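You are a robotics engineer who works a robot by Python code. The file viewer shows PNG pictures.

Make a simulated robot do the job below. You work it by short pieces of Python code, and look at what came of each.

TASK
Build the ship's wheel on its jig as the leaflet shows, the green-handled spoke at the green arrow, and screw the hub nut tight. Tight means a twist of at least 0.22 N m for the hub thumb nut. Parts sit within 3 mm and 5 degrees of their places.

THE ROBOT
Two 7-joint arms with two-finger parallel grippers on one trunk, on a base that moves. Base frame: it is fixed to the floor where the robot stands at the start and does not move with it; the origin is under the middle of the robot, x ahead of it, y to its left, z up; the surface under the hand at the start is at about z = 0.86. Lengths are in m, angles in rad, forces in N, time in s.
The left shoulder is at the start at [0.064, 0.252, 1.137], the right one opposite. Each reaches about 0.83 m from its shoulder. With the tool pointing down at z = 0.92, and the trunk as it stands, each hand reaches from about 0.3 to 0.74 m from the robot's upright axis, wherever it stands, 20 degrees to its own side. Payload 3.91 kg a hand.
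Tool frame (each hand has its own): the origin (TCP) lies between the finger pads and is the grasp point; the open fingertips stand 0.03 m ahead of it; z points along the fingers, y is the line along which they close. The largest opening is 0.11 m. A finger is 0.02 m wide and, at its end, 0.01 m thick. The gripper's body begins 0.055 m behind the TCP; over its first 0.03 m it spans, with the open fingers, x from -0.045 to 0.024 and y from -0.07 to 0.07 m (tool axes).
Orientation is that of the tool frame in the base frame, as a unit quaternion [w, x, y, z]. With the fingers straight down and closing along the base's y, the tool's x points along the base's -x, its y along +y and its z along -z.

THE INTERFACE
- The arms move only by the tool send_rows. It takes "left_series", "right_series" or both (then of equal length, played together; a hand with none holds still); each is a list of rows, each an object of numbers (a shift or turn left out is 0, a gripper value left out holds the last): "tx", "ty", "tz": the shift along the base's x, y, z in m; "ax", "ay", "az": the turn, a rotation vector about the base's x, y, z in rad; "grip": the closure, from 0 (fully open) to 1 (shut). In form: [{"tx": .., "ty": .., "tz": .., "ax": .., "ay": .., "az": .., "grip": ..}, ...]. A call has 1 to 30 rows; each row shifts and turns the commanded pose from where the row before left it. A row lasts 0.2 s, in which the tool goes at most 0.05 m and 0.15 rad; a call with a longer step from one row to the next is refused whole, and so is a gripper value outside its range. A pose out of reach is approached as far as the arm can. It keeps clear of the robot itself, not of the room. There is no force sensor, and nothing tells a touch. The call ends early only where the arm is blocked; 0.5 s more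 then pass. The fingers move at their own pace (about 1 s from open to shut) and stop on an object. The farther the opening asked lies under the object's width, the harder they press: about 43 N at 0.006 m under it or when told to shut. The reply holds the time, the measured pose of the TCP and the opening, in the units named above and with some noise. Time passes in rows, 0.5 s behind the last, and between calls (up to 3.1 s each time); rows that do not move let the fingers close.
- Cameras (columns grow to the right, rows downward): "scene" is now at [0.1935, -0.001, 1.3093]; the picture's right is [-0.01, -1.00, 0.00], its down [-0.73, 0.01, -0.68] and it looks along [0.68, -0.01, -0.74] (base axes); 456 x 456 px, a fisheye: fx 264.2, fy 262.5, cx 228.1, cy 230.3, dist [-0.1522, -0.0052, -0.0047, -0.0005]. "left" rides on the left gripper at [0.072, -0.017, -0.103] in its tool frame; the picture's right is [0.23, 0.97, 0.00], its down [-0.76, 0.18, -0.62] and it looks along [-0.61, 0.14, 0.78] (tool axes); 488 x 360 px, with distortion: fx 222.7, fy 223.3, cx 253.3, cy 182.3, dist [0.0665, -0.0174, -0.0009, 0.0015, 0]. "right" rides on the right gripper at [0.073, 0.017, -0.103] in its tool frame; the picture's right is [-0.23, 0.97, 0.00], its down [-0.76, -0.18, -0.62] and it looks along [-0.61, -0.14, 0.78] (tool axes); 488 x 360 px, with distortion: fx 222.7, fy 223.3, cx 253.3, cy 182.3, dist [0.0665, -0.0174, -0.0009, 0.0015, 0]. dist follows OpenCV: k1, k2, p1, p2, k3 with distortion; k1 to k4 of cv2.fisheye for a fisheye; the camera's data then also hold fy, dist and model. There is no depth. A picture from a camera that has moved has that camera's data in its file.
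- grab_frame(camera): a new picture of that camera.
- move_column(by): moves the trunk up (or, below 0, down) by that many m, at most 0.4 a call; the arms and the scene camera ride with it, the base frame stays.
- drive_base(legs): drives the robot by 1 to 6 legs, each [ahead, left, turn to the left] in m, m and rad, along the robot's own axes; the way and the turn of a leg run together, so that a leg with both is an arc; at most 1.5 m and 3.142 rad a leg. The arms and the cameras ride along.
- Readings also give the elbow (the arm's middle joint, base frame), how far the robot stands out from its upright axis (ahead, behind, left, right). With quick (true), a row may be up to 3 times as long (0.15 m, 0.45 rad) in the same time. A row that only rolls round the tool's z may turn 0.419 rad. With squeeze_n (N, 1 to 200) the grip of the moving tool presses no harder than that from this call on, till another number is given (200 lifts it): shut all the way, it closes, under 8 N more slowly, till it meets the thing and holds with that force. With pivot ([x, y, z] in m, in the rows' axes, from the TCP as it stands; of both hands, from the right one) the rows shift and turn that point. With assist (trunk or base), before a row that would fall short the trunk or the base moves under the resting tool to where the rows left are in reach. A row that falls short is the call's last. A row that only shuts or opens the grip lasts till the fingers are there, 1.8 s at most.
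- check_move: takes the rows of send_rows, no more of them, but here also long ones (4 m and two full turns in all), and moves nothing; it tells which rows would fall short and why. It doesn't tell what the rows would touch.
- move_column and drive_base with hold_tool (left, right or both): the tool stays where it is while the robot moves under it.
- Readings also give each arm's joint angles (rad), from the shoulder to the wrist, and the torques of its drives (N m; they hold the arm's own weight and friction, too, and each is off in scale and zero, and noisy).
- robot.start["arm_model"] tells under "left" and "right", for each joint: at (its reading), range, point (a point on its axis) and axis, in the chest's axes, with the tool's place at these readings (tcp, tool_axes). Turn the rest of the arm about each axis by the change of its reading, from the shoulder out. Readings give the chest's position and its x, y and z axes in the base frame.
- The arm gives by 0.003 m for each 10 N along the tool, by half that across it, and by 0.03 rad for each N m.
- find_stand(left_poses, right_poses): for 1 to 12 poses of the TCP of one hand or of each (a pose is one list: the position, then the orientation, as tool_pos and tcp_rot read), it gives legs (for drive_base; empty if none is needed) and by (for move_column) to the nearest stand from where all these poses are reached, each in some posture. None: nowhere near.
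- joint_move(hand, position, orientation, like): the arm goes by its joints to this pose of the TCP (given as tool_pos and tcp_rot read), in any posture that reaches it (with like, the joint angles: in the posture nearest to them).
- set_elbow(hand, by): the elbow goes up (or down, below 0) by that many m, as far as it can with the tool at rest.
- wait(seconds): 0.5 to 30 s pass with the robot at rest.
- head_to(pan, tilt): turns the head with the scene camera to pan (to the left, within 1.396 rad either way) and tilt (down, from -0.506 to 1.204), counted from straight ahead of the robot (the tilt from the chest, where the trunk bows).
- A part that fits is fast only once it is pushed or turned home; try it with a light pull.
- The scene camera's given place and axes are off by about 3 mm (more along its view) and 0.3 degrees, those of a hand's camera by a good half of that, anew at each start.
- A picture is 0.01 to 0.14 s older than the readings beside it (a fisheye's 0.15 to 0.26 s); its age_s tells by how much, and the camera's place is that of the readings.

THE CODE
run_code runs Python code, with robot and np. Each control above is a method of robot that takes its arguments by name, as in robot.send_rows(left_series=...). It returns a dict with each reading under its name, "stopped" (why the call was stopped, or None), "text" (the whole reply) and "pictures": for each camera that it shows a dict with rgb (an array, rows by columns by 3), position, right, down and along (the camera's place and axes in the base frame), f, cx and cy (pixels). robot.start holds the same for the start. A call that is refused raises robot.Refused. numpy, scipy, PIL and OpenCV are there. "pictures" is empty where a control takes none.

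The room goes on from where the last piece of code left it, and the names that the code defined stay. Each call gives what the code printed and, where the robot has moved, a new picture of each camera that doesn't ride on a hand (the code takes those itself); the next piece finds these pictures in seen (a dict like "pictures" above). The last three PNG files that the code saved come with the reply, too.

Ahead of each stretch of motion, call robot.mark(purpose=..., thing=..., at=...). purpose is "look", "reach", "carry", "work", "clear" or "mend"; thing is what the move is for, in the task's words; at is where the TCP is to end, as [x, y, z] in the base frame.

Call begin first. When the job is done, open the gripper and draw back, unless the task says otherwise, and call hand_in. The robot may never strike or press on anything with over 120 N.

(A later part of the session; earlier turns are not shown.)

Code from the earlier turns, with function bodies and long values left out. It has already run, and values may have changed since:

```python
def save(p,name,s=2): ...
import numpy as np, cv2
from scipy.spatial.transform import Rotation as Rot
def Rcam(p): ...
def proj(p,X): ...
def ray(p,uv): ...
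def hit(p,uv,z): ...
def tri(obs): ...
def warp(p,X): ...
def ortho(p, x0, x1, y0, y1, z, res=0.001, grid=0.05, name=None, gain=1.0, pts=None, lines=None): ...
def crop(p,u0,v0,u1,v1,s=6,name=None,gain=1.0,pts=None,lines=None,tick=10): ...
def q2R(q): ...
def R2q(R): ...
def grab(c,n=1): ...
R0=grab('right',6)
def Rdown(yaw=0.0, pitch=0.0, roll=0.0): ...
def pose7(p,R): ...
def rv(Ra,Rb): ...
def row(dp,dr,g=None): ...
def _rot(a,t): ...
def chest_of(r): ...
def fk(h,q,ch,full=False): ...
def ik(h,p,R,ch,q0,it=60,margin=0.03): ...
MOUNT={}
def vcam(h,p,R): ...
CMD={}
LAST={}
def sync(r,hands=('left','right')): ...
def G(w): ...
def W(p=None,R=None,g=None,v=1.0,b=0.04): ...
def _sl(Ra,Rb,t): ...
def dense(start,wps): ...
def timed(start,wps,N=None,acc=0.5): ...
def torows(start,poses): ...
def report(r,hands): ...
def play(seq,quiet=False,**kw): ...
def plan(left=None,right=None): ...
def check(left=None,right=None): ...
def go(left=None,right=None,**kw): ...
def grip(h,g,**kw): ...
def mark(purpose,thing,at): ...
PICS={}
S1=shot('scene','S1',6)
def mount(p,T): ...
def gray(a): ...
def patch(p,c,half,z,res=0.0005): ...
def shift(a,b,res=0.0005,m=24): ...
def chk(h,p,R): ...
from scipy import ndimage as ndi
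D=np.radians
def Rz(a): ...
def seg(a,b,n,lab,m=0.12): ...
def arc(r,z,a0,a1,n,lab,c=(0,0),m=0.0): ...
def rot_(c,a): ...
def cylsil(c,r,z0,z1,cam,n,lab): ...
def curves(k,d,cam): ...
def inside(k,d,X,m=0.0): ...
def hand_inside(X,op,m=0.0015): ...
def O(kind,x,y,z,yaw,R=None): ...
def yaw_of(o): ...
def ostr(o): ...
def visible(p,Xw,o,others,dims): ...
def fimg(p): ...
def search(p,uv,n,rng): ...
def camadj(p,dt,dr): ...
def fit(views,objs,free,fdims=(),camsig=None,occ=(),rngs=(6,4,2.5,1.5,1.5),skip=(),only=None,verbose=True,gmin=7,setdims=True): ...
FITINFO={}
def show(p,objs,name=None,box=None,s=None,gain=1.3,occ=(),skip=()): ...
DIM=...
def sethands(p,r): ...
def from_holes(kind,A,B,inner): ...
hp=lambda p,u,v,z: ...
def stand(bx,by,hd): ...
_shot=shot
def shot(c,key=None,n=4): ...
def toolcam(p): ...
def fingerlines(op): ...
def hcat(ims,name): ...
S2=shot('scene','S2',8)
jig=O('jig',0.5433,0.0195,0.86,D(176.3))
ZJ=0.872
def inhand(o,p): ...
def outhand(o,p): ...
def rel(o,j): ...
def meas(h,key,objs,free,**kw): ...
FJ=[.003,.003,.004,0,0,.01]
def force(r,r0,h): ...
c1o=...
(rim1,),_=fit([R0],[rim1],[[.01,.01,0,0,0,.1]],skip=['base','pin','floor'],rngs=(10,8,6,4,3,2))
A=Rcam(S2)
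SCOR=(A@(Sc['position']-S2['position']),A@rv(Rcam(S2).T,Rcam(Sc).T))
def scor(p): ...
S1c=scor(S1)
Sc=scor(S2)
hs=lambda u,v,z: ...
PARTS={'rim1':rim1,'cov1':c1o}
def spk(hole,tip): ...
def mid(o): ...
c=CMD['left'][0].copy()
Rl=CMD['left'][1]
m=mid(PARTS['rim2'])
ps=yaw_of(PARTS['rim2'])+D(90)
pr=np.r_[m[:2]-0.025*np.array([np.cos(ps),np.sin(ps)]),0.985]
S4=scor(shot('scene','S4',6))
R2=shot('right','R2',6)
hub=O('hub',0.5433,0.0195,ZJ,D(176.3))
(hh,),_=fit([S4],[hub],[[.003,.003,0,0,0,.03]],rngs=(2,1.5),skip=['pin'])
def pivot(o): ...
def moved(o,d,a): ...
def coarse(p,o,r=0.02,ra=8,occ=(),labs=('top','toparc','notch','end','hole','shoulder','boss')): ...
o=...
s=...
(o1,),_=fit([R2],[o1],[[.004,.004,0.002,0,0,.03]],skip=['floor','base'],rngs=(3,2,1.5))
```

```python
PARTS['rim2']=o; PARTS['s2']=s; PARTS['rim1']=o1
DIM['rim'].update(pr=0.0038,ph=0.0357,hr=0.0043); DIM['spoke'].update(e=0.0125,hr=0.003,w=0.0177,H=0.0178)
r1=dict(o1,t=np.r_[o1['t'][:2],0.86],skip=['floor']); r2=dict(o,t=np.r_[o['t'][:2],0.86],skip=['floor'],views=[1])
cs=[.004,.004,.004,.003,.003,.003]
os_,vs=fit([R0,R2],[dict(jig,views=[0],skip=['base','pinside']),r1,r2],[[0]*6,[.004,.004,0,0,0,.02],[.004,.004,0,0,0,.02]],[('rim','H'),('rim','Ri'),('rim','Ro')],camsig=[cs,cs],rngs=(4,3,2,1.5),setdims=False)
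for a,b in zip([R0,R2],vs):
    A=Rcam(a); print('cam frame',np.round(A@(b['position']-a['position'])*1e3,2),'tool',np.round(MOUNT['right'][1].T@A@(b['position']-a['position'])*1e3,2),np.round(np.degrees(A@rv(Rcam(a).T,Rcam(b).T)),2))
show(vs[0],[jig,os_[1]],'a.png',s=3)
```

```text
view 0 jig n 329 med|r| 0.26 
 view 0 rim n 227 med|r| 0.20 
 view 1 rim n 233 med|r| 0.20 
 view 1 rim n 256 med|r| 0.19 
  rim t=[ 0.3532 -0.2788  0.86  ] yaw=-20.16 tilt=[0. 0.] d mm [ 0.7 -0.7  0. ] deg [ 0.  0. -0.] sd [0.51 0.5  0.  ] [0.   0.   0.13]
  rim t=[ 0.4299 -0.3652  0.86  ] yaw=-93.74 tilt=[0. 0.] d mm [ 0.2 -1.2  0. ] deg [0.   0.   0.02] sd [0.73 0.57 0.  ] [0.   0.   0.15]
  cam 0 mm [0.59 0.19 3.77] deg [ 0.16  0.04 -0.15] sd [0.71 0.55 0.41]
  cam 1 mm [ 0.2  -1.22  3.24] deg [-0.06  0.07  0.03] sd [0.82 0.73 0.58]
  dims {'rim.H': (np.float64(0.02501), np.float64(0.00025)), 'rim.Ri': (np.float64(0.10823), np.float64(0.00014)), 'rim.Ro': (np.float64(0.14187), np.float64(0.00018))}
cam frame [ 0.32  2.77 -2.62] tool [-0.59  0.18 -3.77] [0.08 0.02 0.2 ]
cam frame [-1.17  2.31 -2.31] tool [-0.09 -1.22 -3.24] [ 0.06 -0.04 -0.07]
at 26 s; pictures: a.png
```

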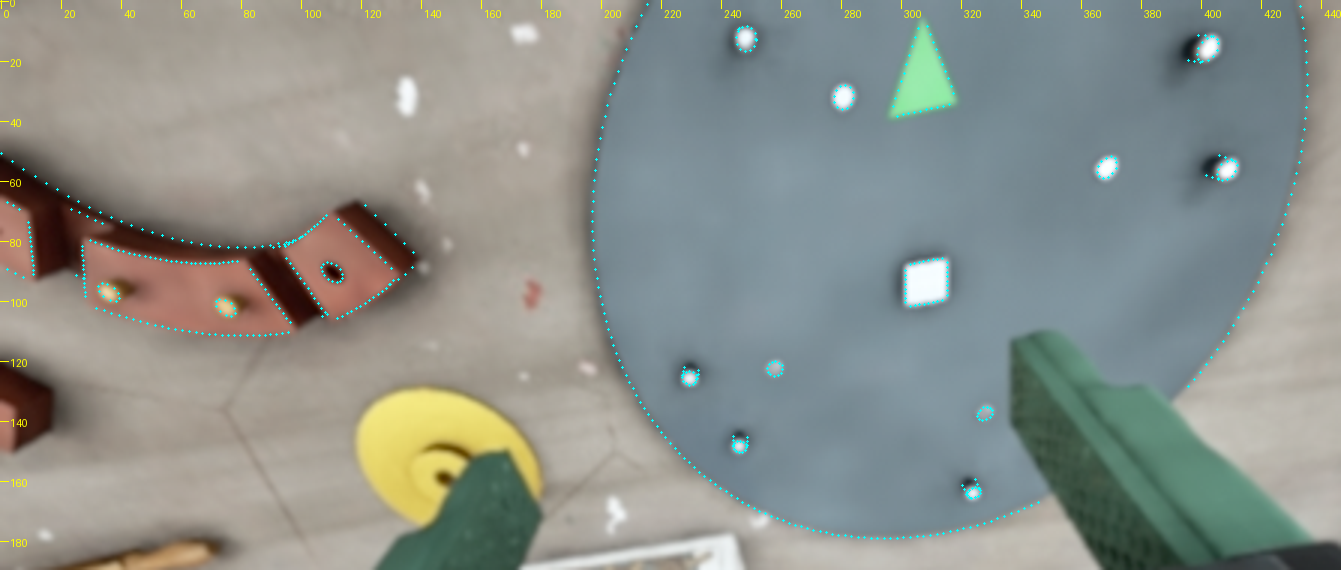

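```python
DIM['rim'].update(Ri=0.1083,Ro=0.1417,H=0.0257,ph=0.0354)
RCOR=MOUNT['right'][1]@np.array([-0.0003,-0.0004,-0.0035])
MT={'left':np.array([0.072,-0.0162,-0.1025]),'right':np.array([0.073,0.018,-0.1045])}
def shot(c,key=None,n=4):
    p=_shot(c,None,n)
    if c=='right': p['position']=p['position']+Rcam(p).T@RCOR
    sethands(p,LAST)
    if c=='scene': p=scor(p)
    else:
        Rt=Rcam(p).T@MOUNT[c][1]; p['tcp']=p['position']-Rt@MT[c]; p['Rt']=Rt; p['hands']=[(p['tcp'],Rt,LAST[c+'_opening'])]
    if key: PICS[key]=p
    return p
CMD['right'][0]=CMD['right'][0]+[0.001,0.002,0.0012]
R2=shot('right','R2',6)
(o,),_=fit([R2],[dict(PARTS['rim2'],t=np.r_[PARTS['rim2']['t'][:2],0.86])],[[.004,.004,0.002,0,0,.03]],skip=['floor','base'],rngs=(3,2,1.5)); PARTS['rim2']=o; PARTS['rim1']=os_[1]
off=R2['tcp']-CMD['right'][0]; print('off',off)
pg=np.r_[(mid(o)-off)[:2],0.895]; Rg=Rdown(yaw_of(o)+D(90))
mark('reach','rim piece',pg)
go(right=[W(pg+[0,0,0.04],Rg,G(0.046),v=0.7,b=0.02),W(pg,v=0.4)])
R3=shot('right','R3')
(o3,),_=fit([R3],[o],[[.004,.004,0.003,0,0,.03]],skip=['floor','base'],rngs=(4,3,2,1.5),verbose=2)
print('in tool',(mid(o3)-R3['tcp'])@R3['Rt'])
show(R3,[o3,PARTS['s2']],'a.png',box=(100,0,400,230),s=4)
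```

```text
view 0 rim n 225 med|r| 0.19 
  rim t=[ 0.4302 -0.3642  0.8601] yaw=-93.73 tilt=[0. 0.] d mm [ 0.5 -0.2  0.1] deg [0.   0.   0.03] sd [0.13 0.09 0.34] [0.   0.   0.09]
off [-0.00134169 -0.00012473  0.0017934 ]
right t=27.8 pos [ 0.4225 -0.4907  0.8951] err mm [-0.9 -1.9  0.1] deg [ 0.11 -0.    0.17] open 0.0466 q [ 1.91  1.45 -1.6   1.84 -1.62  1.42 -2.69] tq [10.21, 2.92, 8.38, 0.29, -0.03, 0.16, 0.05]
 view 0 rim n 114 med|r| 0.28 {'top': 68, 'hole': 8, 'pin': 14, 'notch': 24}
  rim t=[ 0.4312 -0.3651  0.8607] yaw=-93.71 tilt=[0. 0.] d mm [ 1.  -1.   0.7] deg [0.   0.   0.02] sd [0.12 0.1  0.39] [0.   0.   0.12]
in tool [-0.00009004  0.00154006  0.03512004]
at 28 s; pictures: scene, a.png
```

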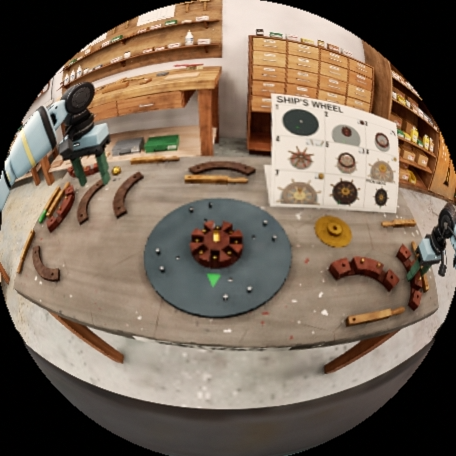

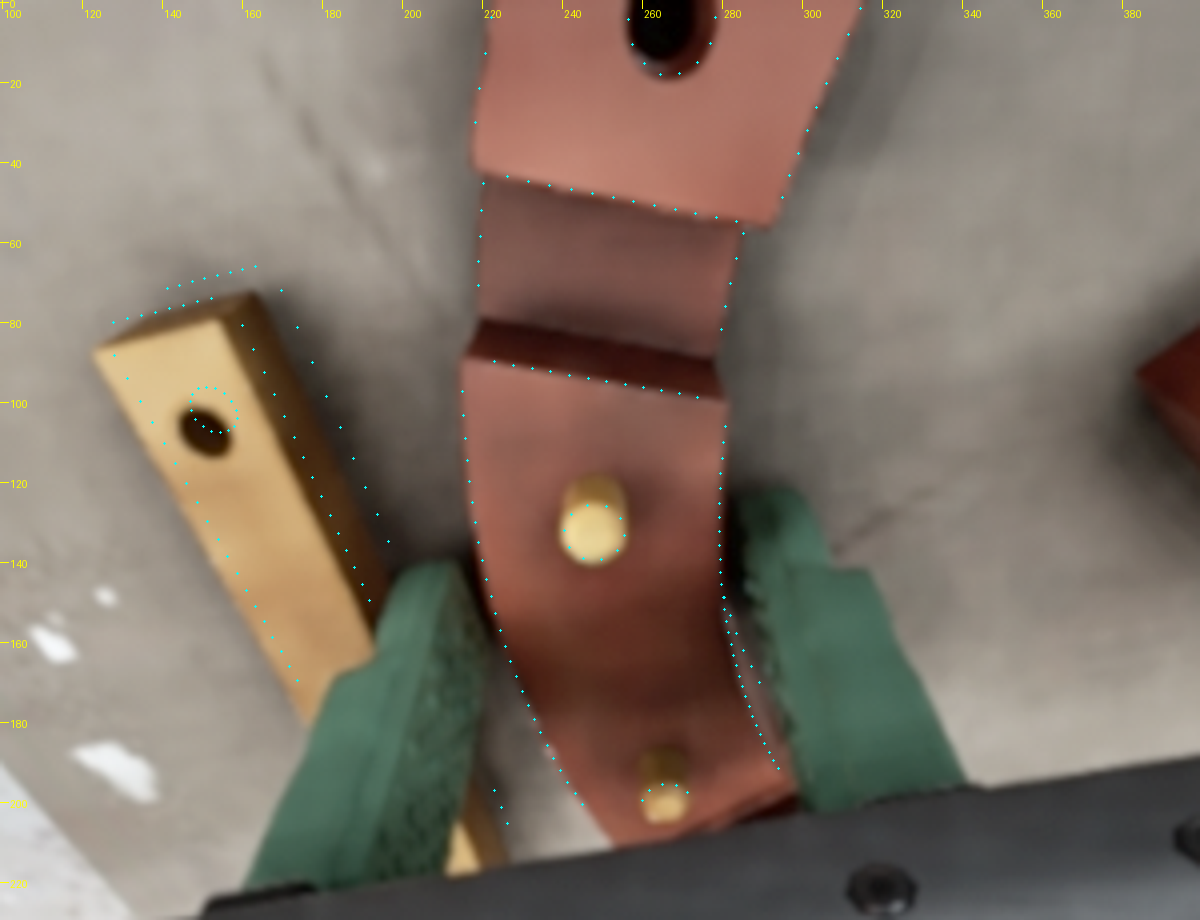

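```python
JY=D(176.3); JC=np.array([0.5433,0.0195])
def place_pose(kind,ang,j=None,dz=0.0):
    "seat of a part at angle ang (deg, from the green arrow) on jig j"
    j=j or jig; R=j['R']@Rz(D(ang)); z={'rim':0.0118,'spoke':0.0118+0.0078,'cover':0.0118+0.0258,'hub':0.0118,'cap':0.0118+0.026}[kind]
    t=j['t']+j['R']@np.array([0,0,z+dz])+(R@np.array([0.040,0,0]) if kind=='spoke' else 0)
    return dict(kind=kind,t=t,R=R)
def tool_for(h,o,tgt,cmd=None,tilt=0.0):
    p,R=cmd or CMD[h][:2]; dR=Rz(yaw_of(tgt)-yaw_of(o))
    if tilt: dR=Rot.from_rotvec(tilt*rv(dR@o['R'],tgt['R'])).as_matrix()@dR
    return pivot(tgt)+dR@(p-pivot(o)),dR@R
def yawof(R): return np.degrees(np.arctan2(-R[1,0],-R[0,0]))
def close_on(h,d=(0,0,0),g=1.0,**kw):
    c=CMD[h][0]+np.array(d)
    if np.linalg.norm(d)>0.0008: 
        rows=[row(d,[0,0,0],CMD[h][2]+0.06),dict(grip=g)]
    else: rows=[dict(grip=g)]; c=CMD[h][0]
    r=robot.send_rows(**{h+'_series':rows},**kw); CMD[h][0]=c; CMD[h][2]=g; LAST.clear(); LAST.update(r); report(r,[h]); return r
d=mid(o3)-R3['tcp']; d[2]=0
r=close_on('right',d); assert 0.028<r['right_opening']<0.036
R4=shot('right','R4')
(o4,),_=fit([R4],[o3],[[.003,.003,0.002,0,0,.02]],skip=['floor','base'],rngs=(4,3,2,1.5))
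held=inhand(o4,R4); tgt=place_pose('rim',-22.5,dz=0.021)
p,R=tool_for('right',o4,tgt); c=CMD['right'][0].copy(); print(p,yawof(R))
wp=[W(c+[0,0,0.07],v=0.7,b=0.04),W(np.r_[p[:2],0.965],R,b=0.025),W(p,v=0.4)]
check(right=wp)
mark('carry','rim piece',p); go(right=wp)
R5=shot('right','R5',6)
(o5,j5,h5),_=fit([R5],[outhand(held,R5),jig,hub],[[.002,.002,.002,.005,.005,.02],FJ,[.002,.002,.002,0,0,.02]],skip=['base','floor'],rngs=(4,3,2,1.5),verbose=2)
show(R5,[o5,j5,h5],'a.png',box=(0,0,488,240),s=3)
```

```text
right t=28.7 pos [ 0.4238 -0.4895  0.8942] err mm [ 0.2 -2.3 -0.8] deg [ 0.11 -0.    0.17] open 0.0348 q [ 1.91  1.45 -1.6   1.84 -1.62  1.42 -2.68] tq [10.64, 2.84, 8.25, 0.79, 0.02, 0.01, -0.02]
 view 0 rim n 86 med|r| 0.25 
  rim t=[ 0.4329 -0.3664  0.8605] yaw=-93.89 tilt=[0. 0.] d mm [ 1.3 -1.3 -0.2] deg [ 0.    0.   -0.18] sd [0.13 0.14 0.37] [0.   0.   0.15]
[0.43511369 0.07394774 0.92728483] -116.032168431105
right 18 rows: every row is in reach
right t=32.7 pos [0.4362 0.0726 0.9273] err mm [ 1.1 -1.3  0. ] deg [ 0.    0.   -0.21] open 0.0346 q [ 2.05  0.03 -1.63  1.58 -1.57  1.52  0.43] tq [18.08, 1.31, 8.61, -0.07, -0.01, -0.01, -0.09]
 view 0 rim n 85 med|r| 0.33 {'top': 40, 'hole': 7, 'pin': 14, 'notch': 24}
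 view 0 jig n 48 med|r| 0.10 {'disc': 20, 'arrow': 16, 'screw': 12}
 view 0 hub n 199 med|r| 0.28 {'toparc': 22, 'boltside': 11, 'vert': 16, 'bolt': 9, 'top': 111, 'pin': 30}
  rim t=[0.5453 0.0183 0.8929] yaw=153.40 tilt=[ 0.11 -0.22] d mm [-0.1  0.1  0.8] deg [ 0.1  -0.1  -0.11] sd [0.17 0.17 0.45] [0.27 0.27 0.17]
  jig t=[0.5401 0.0196 0.8604] yaw=176.43 tilt=[0. 0.] d mm [-3.2  0.1  0.4] deg [0.   0.   0.13] sd [0.16 0.22 0.38] [0.   0.   0.18]
  hub t=[0.5401 0.019  0.871 ] yaw=176.46 tilt=[0. 0.] d mm [-3.2 -0.5 -1. ] deg [0.   0.   0.16] sd [0.11 0.2  0.27] [0.   0.   0.09]
at 33 s; pictures: scene, a.png
```

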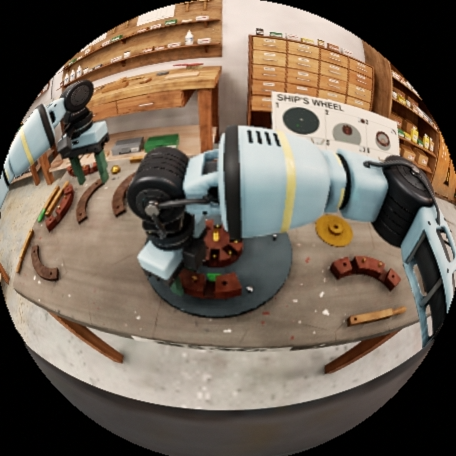

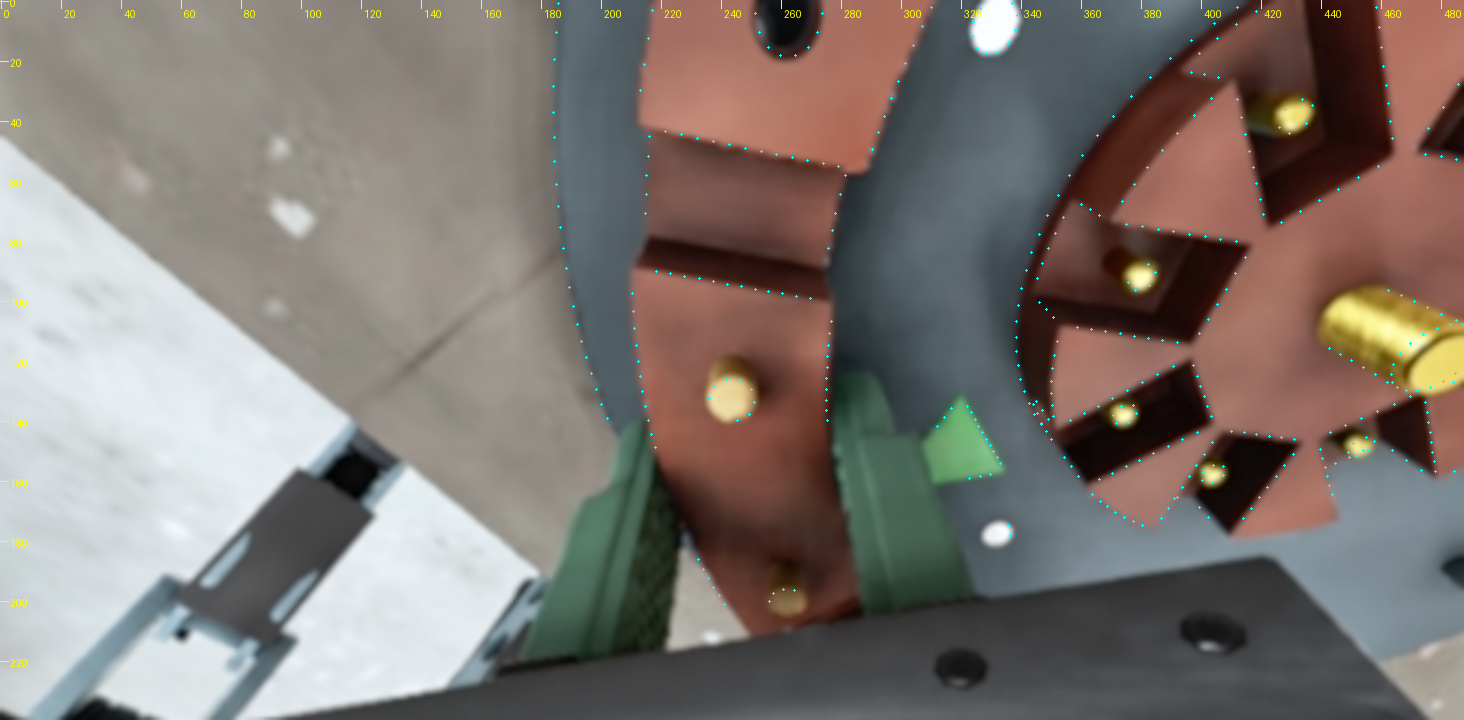

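```python
ASM={'jig':dict(jig,skip=['base','pinside']),'hub':dict(hub,skip=['base','floor','bolt'])}
def locate(h,held,key=None,sig=(.002,.002,.002,.004,.004,.01),n=6,rngs=(6,4,2.5,1.5),hskip=('base','floor'),p=None,verbose=True,extra=()):
    p=p or shot(h,key,n); A=list(ASM.values())+list(extra)
    o=outhand(held,p) if held else None
    _,(q,)=fit([p],A,[[0]*6]*len(A),camsig=[[.004,.004,.003,.003,.003,.008]],occ=[o] if o else [],rngs=rngs,verbose=verbose)
    if not held: return q,None
    (o,),_=fit([q],[outhand(held,q)],[list(sig)],skip=list(hskip),occ=A,rngs=(3,2,1.5),verbose=verbose)
    return q,o
def err(o,tgt):
    d=(pivot(o)-pivot(tgt))@tgt['R']*1e3; e=np.degrees(Rot.from_matrix(tgt['R'].T@o['R']).as_euler('xyz'))
    print('  >> part-seat (radial,tang,up) mm',np.round(d,2),'rot deg',np.round(e,2)); return d,e
q,o5=locate('right',held,p=R5); seat=place_pose('rim',-22.5); err(o5,seat); held=inhand(o5,q)
p,R=tool_for('right',o5,place_pose('rim',-22.5,dz=0.0155))
mark('carry','rim piece',p); go(right=[W(p,R,v=0.15)])
q,o6=locate('right',held,'R6'); err(o6,seat)
show(q,[o6]+list(ASM.values()),'a.png',box=(140,0,488,240),s=4)
```

```text
view 0 jig n 48 med|r| 0.23 
 view 0 hub n 190 med|r| 0.27 
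  cam 0 mm [3.31 0.55 0.31] deg [-0.1  -0.11 -0.14] sd [0.42 0.37 0.24]
 view 0 rim n 85 med|r| 0.33 
  rim t=[0.5486 0.0184 0.8935] yaw=153.27 tilt=[ 0.04 -0.08] d mm [-0.1  0.1  0.8] deg [ 0.06 -0.07 -0.1 ] sd [0.16 0.16 0.45] [0.22 0.22 0.17]
  >> part-seat (radial,tang,up) mm [-5.22 -2.56 21.9 ] rot deg [-0.05 -0.07 -0.53]
right t=33.4 pos [0.4299 0.0727 0.9204] err mm [ 0.6 -1.2 -0.5] deg [ 0.16 -0.04 -0.33] open 0.0346 q [ 2.04  0.04 -1.63  1.6  -1.58  1.5   0.44] tq [17.81, 0.83, 8.8, -0.37, 0.04, 0.05, -0.07]
 view 0 jig n 52 med|r| 0.23 
 view 0 hub n 152 med|r| 0.30 
  cam 0 mm [ 4.43  0.48 -0.1 ] deg [-0.08 -0.04 -0.24] sd [0.45 0.36 0.25]
 view 0 rim n 85 med|r| 0.37 
  rim t=[0.5423 0.0191 0.8867] yaw=153.76 tilt=[-0.02 -0.29] d mm [ 0.  -0.  -0.3] deg [ 0.06 -0.05 -0.02] sd [0.16 0.16 0.43] [0.22 0.22 0.16]
  >> part-seat (radial,tang,up) mm [ 0.68  0.72 15.14] rot deg [-0.27 -0.11 -0.04]
at 33 s; pictures: scene, a.png
```

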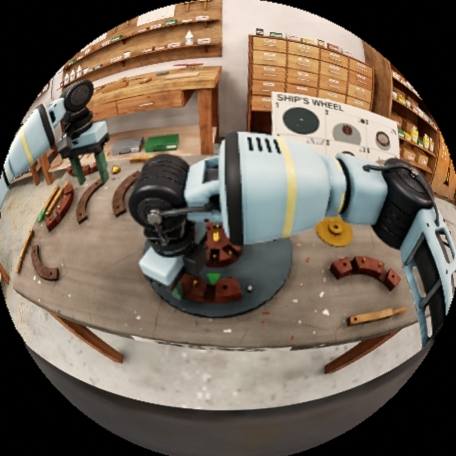

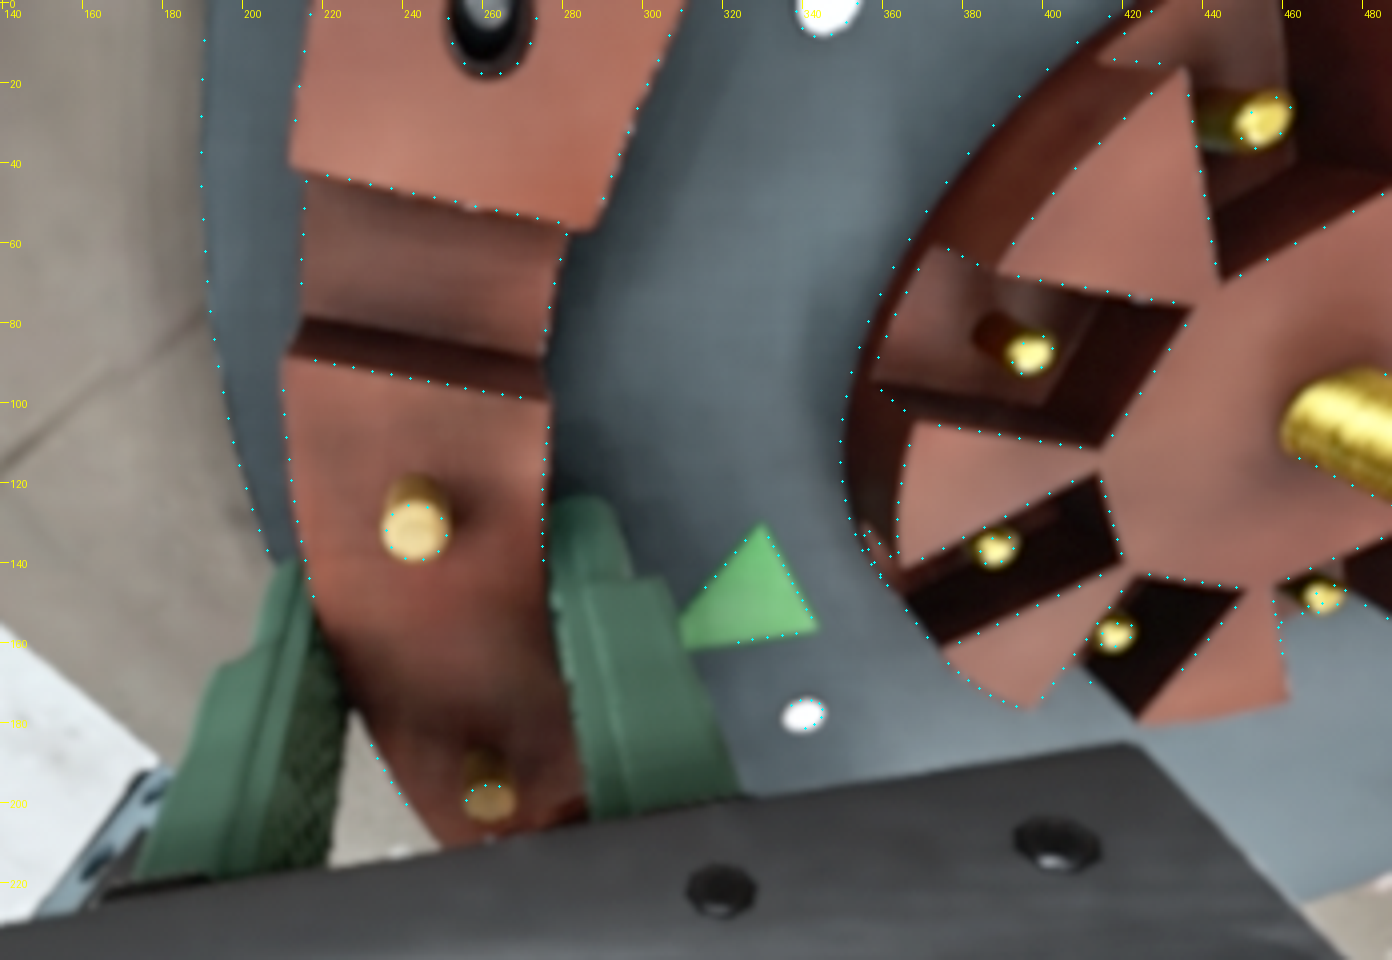

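```python
held=inhand(o6,q); r0=dict(LAST)
p1,R=tool_for('right',o6,place_pose('rim',-22.5,dz=0.0138)); p2,_=tool_for('right',o6,place_pose('rim',-22.5,dz=0.0))
mark('carry','rim piece',p2)
r=go(right=[W(p1,R,v=0.08,b=0.0005),W(p2+[0,0,-0.002],v=0.08)]); print('F',force(r,r0,'right'))
q,o7=locate('right',held,'R7'); err(o7,seat)
show(q,[o7]+list(ASM.values()),'a.png',box=(140,0,488,240),s=4)
```

```text
right t=34.6 pos [0.4301 0.0742 0.9074] err mm [-0.1 -0.1  3.7] deg [ 0.12 -0.19 -0.37] open 0.0344 q [ 2.02  0.03 -1.65  1.6  -1.6   1.49  0.44] tq [15.01, 1.32, 6.09, 0.33, 0.17, 0.39, -0.04]
F [-1.95 -2.31 -6.77  0.08 -0.17 -0.02]
 view 0 jig n 44 med|r| 0.27 
 view 0 hub n 113 med|r| 0.29 
  cam 0 mm [ 3.4  -1.25  0.88] deg [-0.06  0.03 -0.  ] sd [0.46 0.36 0.24]
 view 0 rim n 84 med|r| 0.27 
  rim t=[0.5435 0.0195 0.8733] yaw=153.74 tilt=[-0.29 -0.33] d mm [0.1 0.1 0.1] deg [ 0.05 -0.05  0.04] sd [0.16 0.16 0.42] [0.22 0.22 0.16]
  >> part-seat (radial,tang,up) mm [-0.19 -0.24  1.22] rot deg [-0.43  0.12 -0.06]
at 35 s; pictures: scene, a.png
```

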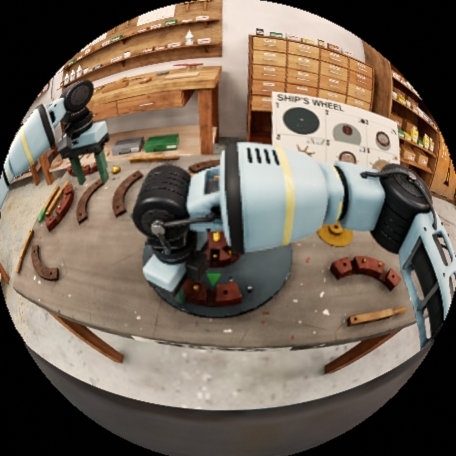

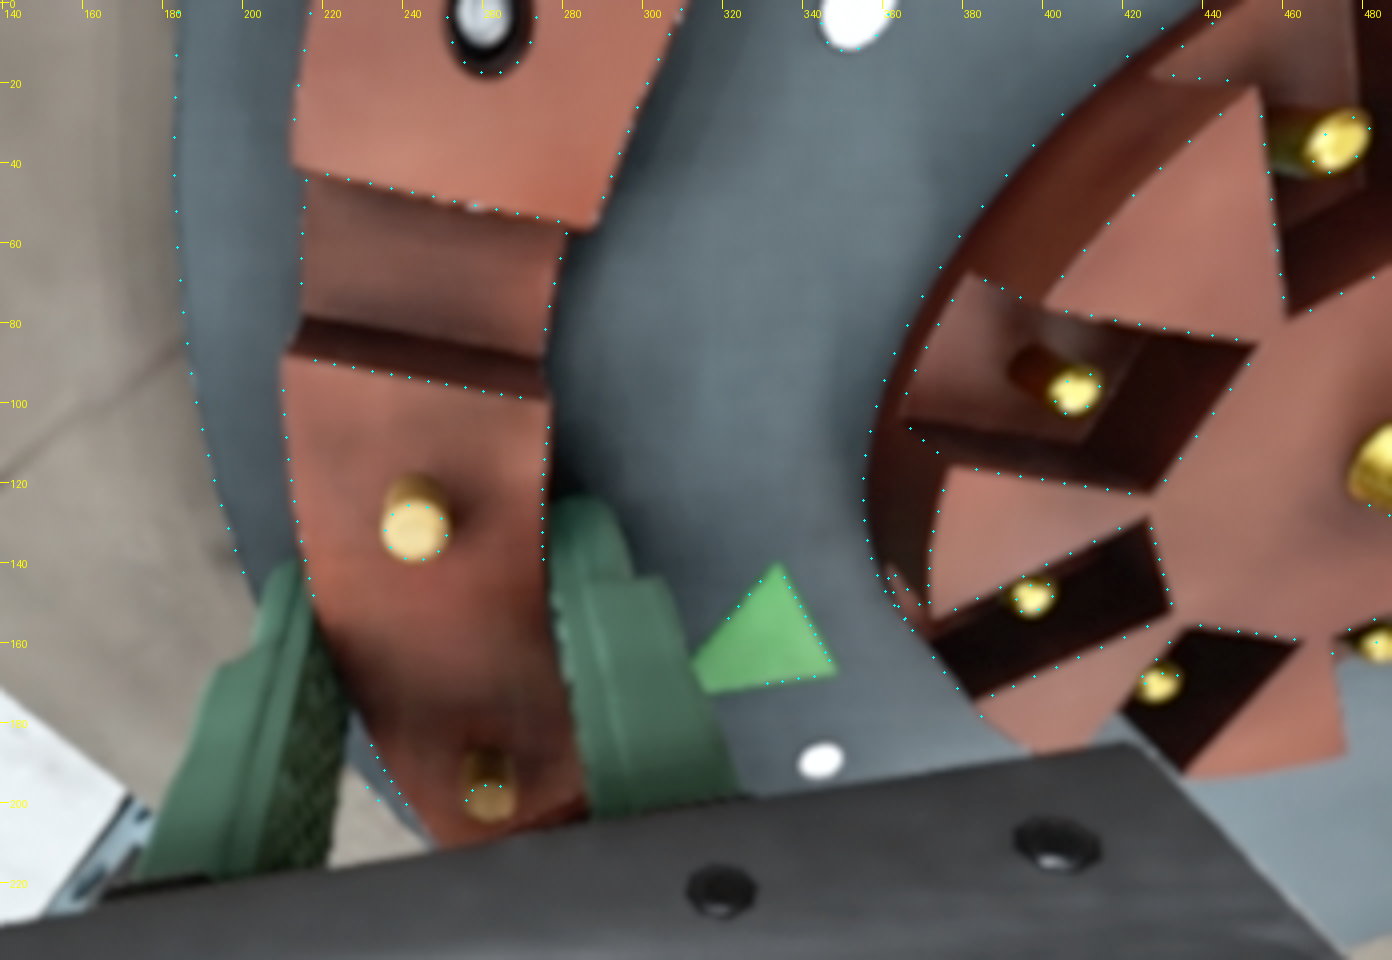

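```python
held=inhand(o7,q); c=CMD['right'][0].copy()
mark('work','rim piece',c+[0,0,0.003])
r=go(right=[W(c+[0,0,-0.008],v=0.1)]); print('F',force(r,r0,'right'))
q,o8=locate('right',held,'R8',verbose=False); err(o8,seat); print('cam z',q['position'][2])
r=go(right=[W(c+[0,0,0.0052],v=0.12)]); print('F',force(r,r0,'right'))
q,o9=locate('right',held,'R9',verbose=False); err(o9,seat); print('cam z',q['position'][2])
```

```text
right t=35.3 pos [0.43   0.0742 0.9074] err mm [-0.2 -0.1 11.7] deg [ 0.18 -0.29 -0.37] open 0.0348 q [ 2.01  0.03 -1.65  1.59 -1.61  1.48  0.44] tq [7.59, 0.92, -0.16, 0.27, 0.18, -0.02, -0.14]
F [ -1.61  -0.43 -26.81   0.14  -0.13   0.07]
  >> part-seat (radial,tang,up) mm [-0.13 -0.39  1.09] rot deg [-0.6   0.13 -0.17]
cam z 1.0129096050173125
right t=36.2 pos [0.4308 0.0736 0.9076] err mm [ 0.6 -0.7 -1.3] deg [ 0.16 -0.04 -0.37] open 0.0348 q [ 2.02  0.04 -1.65  1.6  -1.6   1.49  0.44] tq [18.42, 1.27, 9.12, 0.03, 0.52, 0.74, -0.05]
F [-1.99 -3.23  3.22 -0.05  0.08 -0.02]
  >> part-seat (radial,tang,up) mm [-0.19 -0.37  1.59] rot deg [-0.39  0.01 -0.16]
cam z 1.0131475259532718
at 36 s; pictures: scene
```

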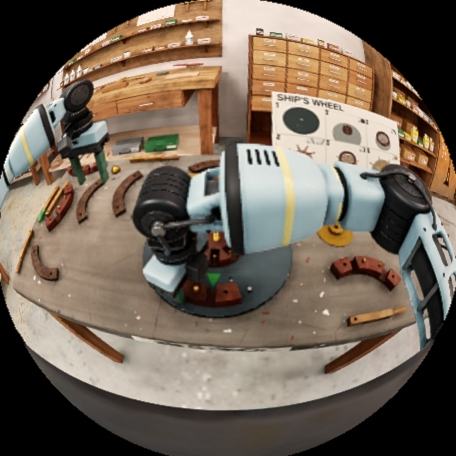

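```python
r=go(right=[W(c+[0,0,0.0082],v=0.1)]); print('F',force(r,r0,'right'))
q,o9=locate('right',held,'R9',verbose=False); err(o9,seat); print('cam z',q['position'][2])
```

```text
right t=36.7 pos [0.4314 0.0736 0.9108] err mm [ 1.2 -0.7 -1.1] deg [ 0.06 -0.1  -0.37] open 0.0348 q [ 2.02  0.03 -1.65  1.6  -1.6   1.49  0.44] tq [17.88, 0.49, 9.22, 0.77, 0.6, 0.52, -0.05]
F [-3.63 -2.26  2.64 -0.01 -0.08 -0.02]
  >> part-seat (radial,tang,up) mm [-0.15 -0.32  5.06] rot deg [-0.37  0.01 -0.19]
cam z 1.0165998879506601
at 37 s; pictures: scene
```

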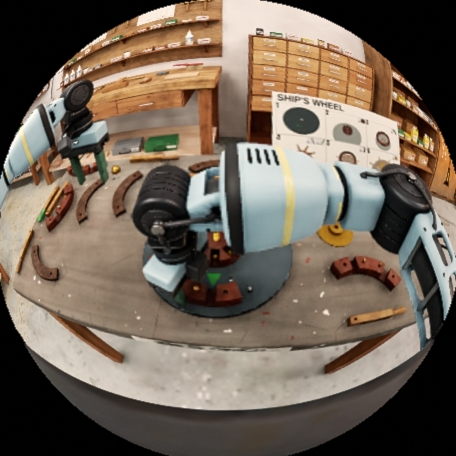

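```python
def release(h,w,dz=0.0):
    rows=([row([0,0,dz],[0,0,0])] if dz else [])+[dict(grip=G(w))]
    r=robot.send_rows(**{h+'_series':rows}); CMD[h][0]=CMD[h][0]+[0,0,dz]; CMD[h][2]=G(w); LAST.clear(); LAST.update(r); report(r,[h]); return r
mark('carry','rim piece',c+[0,0,0.003])
go(right=[W(c+[0,0,0.002],v=0.12)],quiet=True)
mark('clear','rim piece',c+[0,0,0.06]); release('right',0.052,0.0015)
ASM['rimA']=dict(seat,skip=['base','floor','pin'])
o=PARTS['rim1']; ph=np.r_[mid(o)[:2],0.955]; Rg=Rdown(yaw_of(o)-D(90))
mark('reach','rim piece',ph)
go(right=[W(c+[0,0,0.07],v=0.7,b=0.03),W(ph+[0,0,0.015],Rg,G(0.056),b=0.015),W(ph)])
def look_part(h,o,key=None,r=0.012,ra=5,occ=(),zs=0.002,skip=('floor','base'),n=4):
    p=shot(h,key,n); o=dict(o,t=np.r_[o['t'][:2],0.86])
    if r: o=coarse(p,o,r,ra,occ)
    (o,),_=fit([p],[o],[[.004,.004,zs,0,0,.03]],skip=list(skip),rngs=(3,2,1.5),occ=occ,verbose=2)
    print('  in tool mm',np.round((pivot(o)-p['tcp'])@p['Rt']*1e3,1),'tcp-cmd',np.round((p['tcp']-CMD[h][0])*1e3,1))
    return p,o
p,o=look_part('right',o,'R10'); show(p,[o],'a.png',box=(100,0,400,230),s=3)
S5=shot('scene','S5',6); (oo,),_=fit([S5],[ASM['rimA']],[[.003,.003,0,0,0,.02]],rngs=(2,1.5)); err(oo,seat); show(S5,list(ASM.values()),'b.png')
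```

```text
right t=38.1 pos [0.43   0.0732 0.9051] err mm [-0.2 -1.1 -2.1] deg [-0.23 -0.28  0.14] open 0.0515 q [ 2.02  0.03 -1.66  1.6  -1.61  1.49  0.44] tq [17.13, 1.07, 9.13, 0.08, 0.08, 0.12, -0.02]
right t=41.1 pos [ 0.4703 -0.3229  0.9547] err mm [-0.3 -1.  -0.3] deg [-0.28 -0.2  -0.21] open 0.0552 q [ 2.04  1.09 -1.56  1.94 -1.57  1.59 -0.36] tq [14.93, 1.42, 8.76, -0.42, -0.02, 0.24, 0.06]
  coarse 12.9 [-3.  1.] -1.0
 view 0 rim n 206 med|r| 0.24 {'notch': 48, 'end': 8, 'top': 102, 'hole': 28, 'pin': 20}
  rim t=[ 0.3522 -0.2768  0.8596] yaw=-20.01 tilt=[0. 0.] d mm [ 2.1  1.5 -0.4] deg [0.   0.   1.15] sd [0.11 0.09 0.31] [0.  0.  0.1]
  in tool mm [ 2.7 -0.4 96.2] tcp-cmd [-2.   0.1  0.8]
 view 0 rim n 208 med|r| 0.15 
  rim t=[0.5426 0.0184 0.8718] yaw=153.68 tilt=[0. 0.] d mm [-0.5 -0.8  0. ] deg [ 0.    0.   -0.12] sd [0.2  0.21 0.  ] [0.   0.   0.18]
  >> part-seat (radial,tang,up) mm [0.11 1.   0.  ] rot deg [ 0.    0.   -0.12]
at 41 s; pictures: scene, a.png, b.png
```

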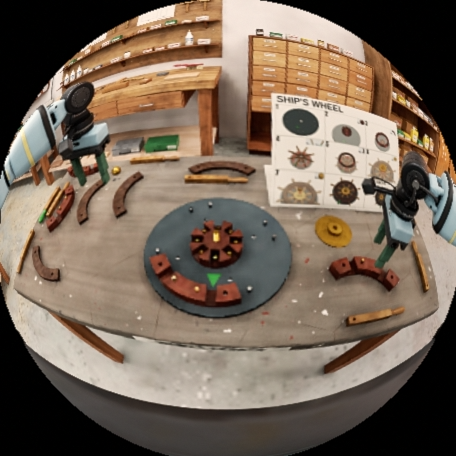

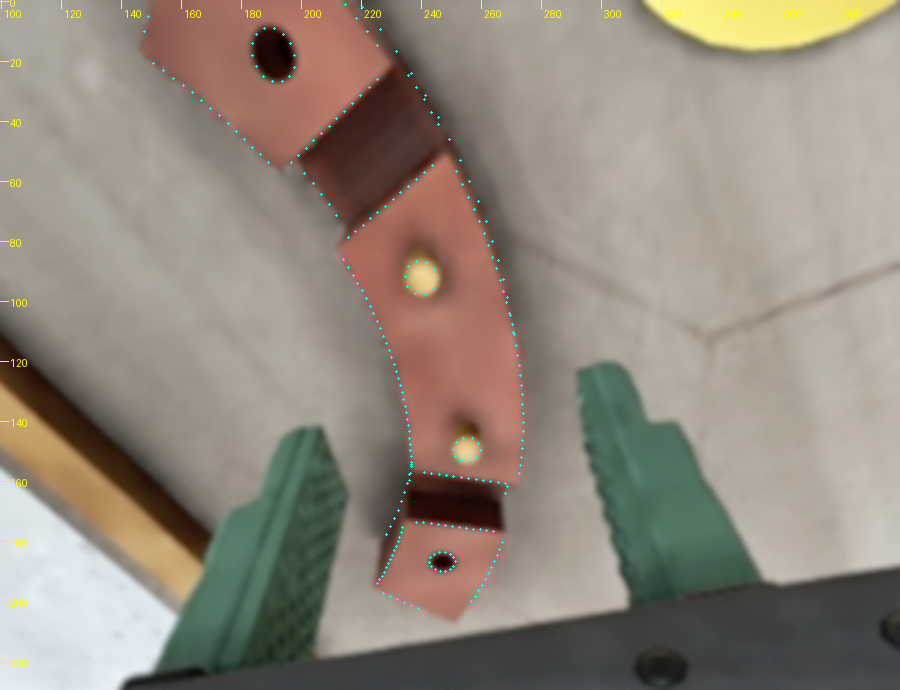

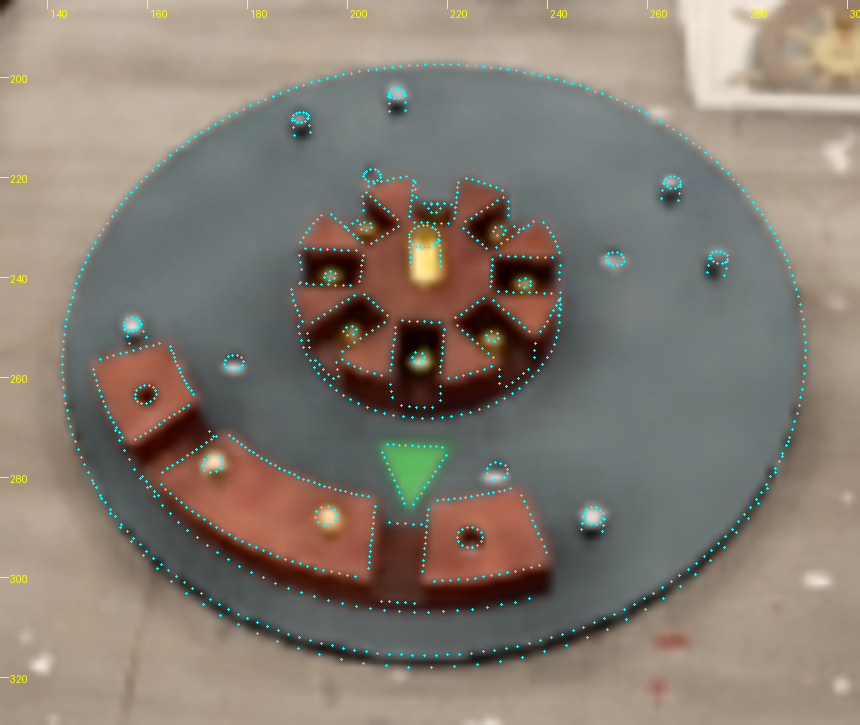

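```python
def descend(h,p,o,zt,flip,w,along=0.0,name='part',occ=(),pitch=0.0,rngs=(4,3,2,1.5),zs=0.003):
    "from the hover picture p to the grasp pose; flip: tool yaw minus part yaw (deg)"
    off=p['tcp']-CMD[h][0]; g=pivot(o)+o['R']@np.array([along,0,0]); Rg=Rdown(yaw_of(o)+D(flip),pitch)
    pg=np.r_[(g-off)[:2],zt]; mark('reach',name,pg)
    go(**{h:[W(np.r_[pg[:2],min(zt+0.035,CMD[h][0][2]-0.01)],Rg,G(w),v=0.6,b=0.012),W(pg,v=0.4)]})
    p2=shot(h); (o2,),_=fit([p2],[o],[[.004,.004,zs,0,0,.02]],skip=['floor','base'],rngs=rngs,occ=occ)
    g=pivot(o2)+o2['R']@np.array([along,0,0]); t=(g-p2['tcp'])@p2['Rt']; print('  grasp point in tool mm',np.round(t*1e3,1))
    n=sum(len(m[2]) for m in FITINFO['M']); med=np.median(np.abs(np.concatenate(FITINFO['R'])))
    show(p2,[o2],'g.png',box=(120,0,400,230),s=3,occ=occ)
    assert abs(t[1])<0.004 and med<0.6 and n>20,'part not where expected'
    return p2,o2,p2['Rt'][:,1]*t[1]
def take(h,o,d,wmin,wmax,occ=(),zs=0.002,**kw):
    r=close_on(h,d,**kw); assert wmin<r[h+'_opening']<wmax,'bad grip'
    p=shot(h); (o,),_=fit([p],[o],[[.002,.002,zs,0,0,.02]],skip=['floor','base'],rngs=(4,3,2,1.5),occ=occ)
    print('  held in tool mm',np.round((pivot(o)-p['tcp'])@p['Rt']*1e3,1))
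    return p,o,inhand(o,p)
def carry(h,o,tgt,name,zc=0.97,via=(),ff=(0,0,0),lift=None,other=None,do=True):
    p,R=tool_for(h,o,tgt); p=p+ff; c=CMD[h][0].copy(); print('  to',np.round(p,4),'yaw',round(yawof(R),1))
    wp=[W(np.r_[c[:2],lift or zc],v=0.7,b=0.035)]+list(via)+[W(np.r_[p[:2],zc],R,b=0.025),W(p,v=0.4)]
    check(**{h:wp})
    if do: mark('carry',name,p); go(**{h:wp},**(other or {}))
    return wp
p2,o2,d=descend('right',p,o,0.895,-90,0.05,name='rim piece')
p3,o3,held=take('right',o2,d,0.028,0.037)
seat=place_pose('rim',67.5)
carry('right',o3,place_pose('rim',67.5,dz=0.034),'rim piece',zc=0.965)
q,o5=locate('right',held,'R11'); err(o5,seat)
show(q,[o5]+list(ASM.values()),'a.png',box=(0,0,488,240),s=3)
```

```text
right t=42.3 pos [ 0.4718 -0.32    0.8954] err mm [ 0.1 -0.3  0.4] deg [-0.28 -0.2  -0.45] open 0.0505 q [ 1.98  1.07 -1.65  1.93 -1.65  1.46 -0.35] tq [14.13, 1.27, 8.63, 0.14, -0.04, 0.09, 0.08]
 view 0 rim n 131 med|r| 0.21 
  rim t=[ 0.3525 -0.2763  0.8601] yaw=-20.01 tilt=[0. 0.] d mm [0.3 0.5 0.6] deg [ 0.  0. -0.] sd [0.11 0.07 0.29] [0.   0.   0.11]
  grasp point in tool mm [-1.2  0.1 36. ]
right t=43.1 pos [ 0.4719 -0.3199  0.8954] err mm [ 0.2 -0.2  0.4] deg [-0.28 -0.2   0.06] open 0.0348 q [ 1.98  1.07 -1.65  1.93 -1.65  1.46 -0.36] tq [13.92, 1.53, 8.47, 0.3, -0.07, 0.06, 0.01]
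 view 0 rim n 102 med|r| 0.24 
  rim t=[ 0.3505 -0.2772  0.86  ] yaw=-20.09 tilt=[0. 0.] d mm [-2.  -1.1 -0.2] deg [ 0.    0.   -0.08] sd [0.15 0.08 0.33] [0.   0.   0.13]
  held in tool mm [-1.4  0.  35.9]
  to [ 0.4882 -0.0964  0.9408] yaw 153.9
right 16 rows: every row is in reach
right t=46.7 pos [ 0.4867 -0.0975  0.9413] err mm [-1.5 -1.1  0.5] deg [ 0.03  0.11 -0.01] open 0.0348 q [ 2.07  0.49 -1.62  1.78 -1.55  1.53  1.74] tq [18.33, 1.39, 9.5, -0.33, -0.05, 0.02, 0.03]
 view 0 jig n 46 med|r| 0.16 
 view 0 hub n 317 med|r| 0.30 
  cam 0 mm [ 1.5  -3.81  1.15] deg [-0.12 -0.05  0.01] sd [0.49 0.21 0.29]
 view 0 rim n 99 med|r| 0.33 
  rim t=[0.5428 0.0141 0.9076] yaw=-116.43 tilt=[-0.16 -0.07] d mm [ 0.1 -0.2  0.4] deg [-0.   -0.   -0.12] sd [0.09 0.2  0.38] [0.22 0.2  0.15]
  >> part-seat (radial,tang,up) mm [ 5.04  1.44 35.54] rot deg [ 0.11  0.14 -0.23]
at 47 s; pictures: scene, g.png, a.png
```

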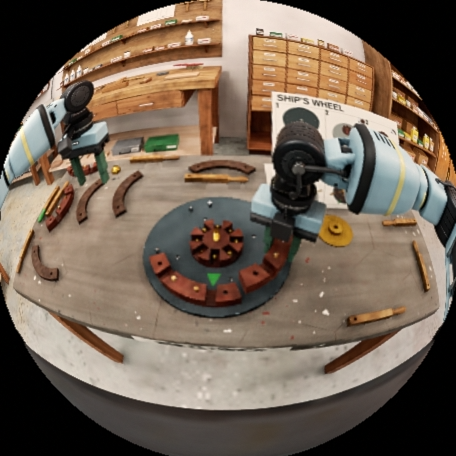

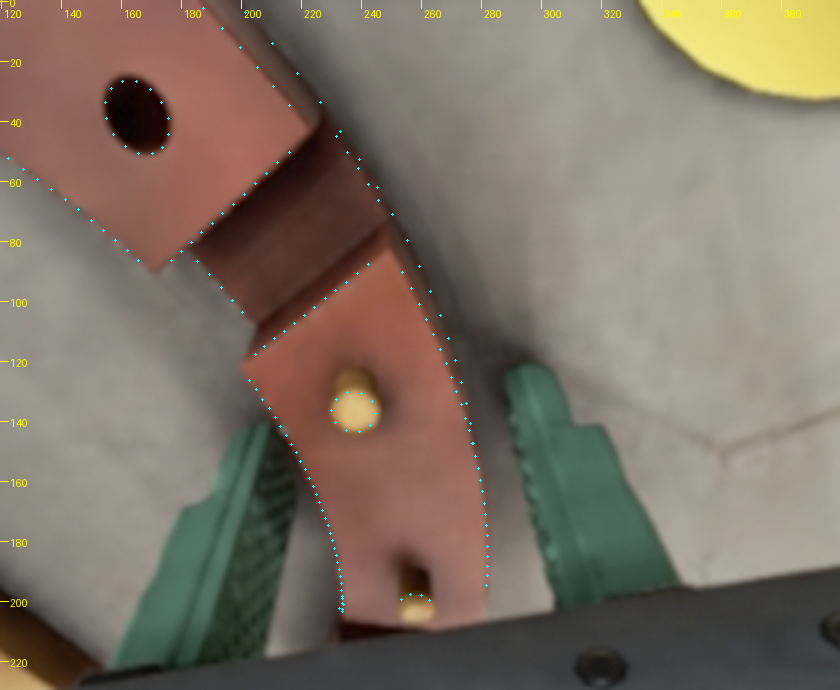

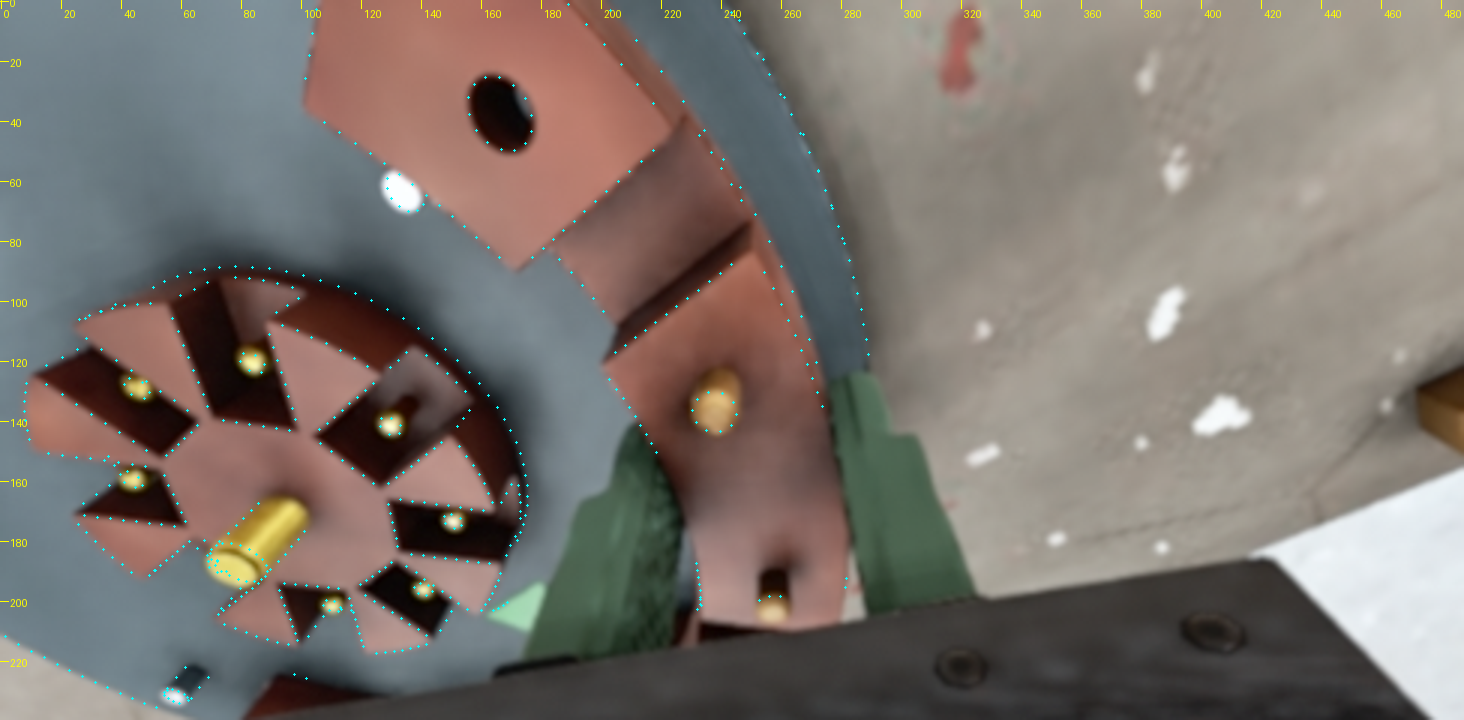

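```python
def approach(h,o,kind,ang,dz1,dz2,name,v=0.14,shiftv=(0,0,0)):
    pa,R=tool_for(h,o,place_pose(kind,ang,dz=dz1)); pb,_=tool_for(h,o,place_pose(kind,ang,dz=dz2))
    mark('carry',name,pb); return go(**{h:[W(pa+shiftv,R,v=0.2,b=0.001),W(pb+shiftv,v=v)]})
held=inhand(o5,q)
approach('right',o5,'rim',67.5,0.030,0.016,'rim piece')
q,o6=locate('right',held,'R12'); err(o6,seat)
show(q,[o6]+list(ASM.values()),'a.png',box=(0,0,340,240),s=4)
```

```text
right t=47.8 pos [ 0.4876 -0.0921  0.9214] err mm [-1.5 -0.8  0.1] deg [ 0.03  0.11 -0.13] open 0.0348 q [ 2.04  0.48 -1.64  1.76 -1.58  1.5   1.74] tq [18.93, 1.12, 8.81, 0.09, -0.1, 0.16, 0.0]
 view 0 jig n 27 med|r| 0.40 
 view 0 hub n 279 med|r| 0.31 
  cam 0 mm [ 1.29 -2.88 -0.12] deg [-0.11  0.01 -0.04] sd [0.48 0.24 0.3 ]
 view 0 rim n 102 med|r| 0.30 
  rim t=[0.5431 0.0189 0.8871] yaw=-116.38 tilt=[-0.12 -0.14] d mm [-0.   0.   0.1] deg [-0.   -0.02 -0.01] sd [0.09 0.18 0.37] [0.22 0.2  0.14]
  >> part-seat (radial,tang,up) mm [ 0.62 -0.32 14.94] rot deg [ 0.05  0.18 -0.18]
at 48 s; pictures: scene, a.png
```

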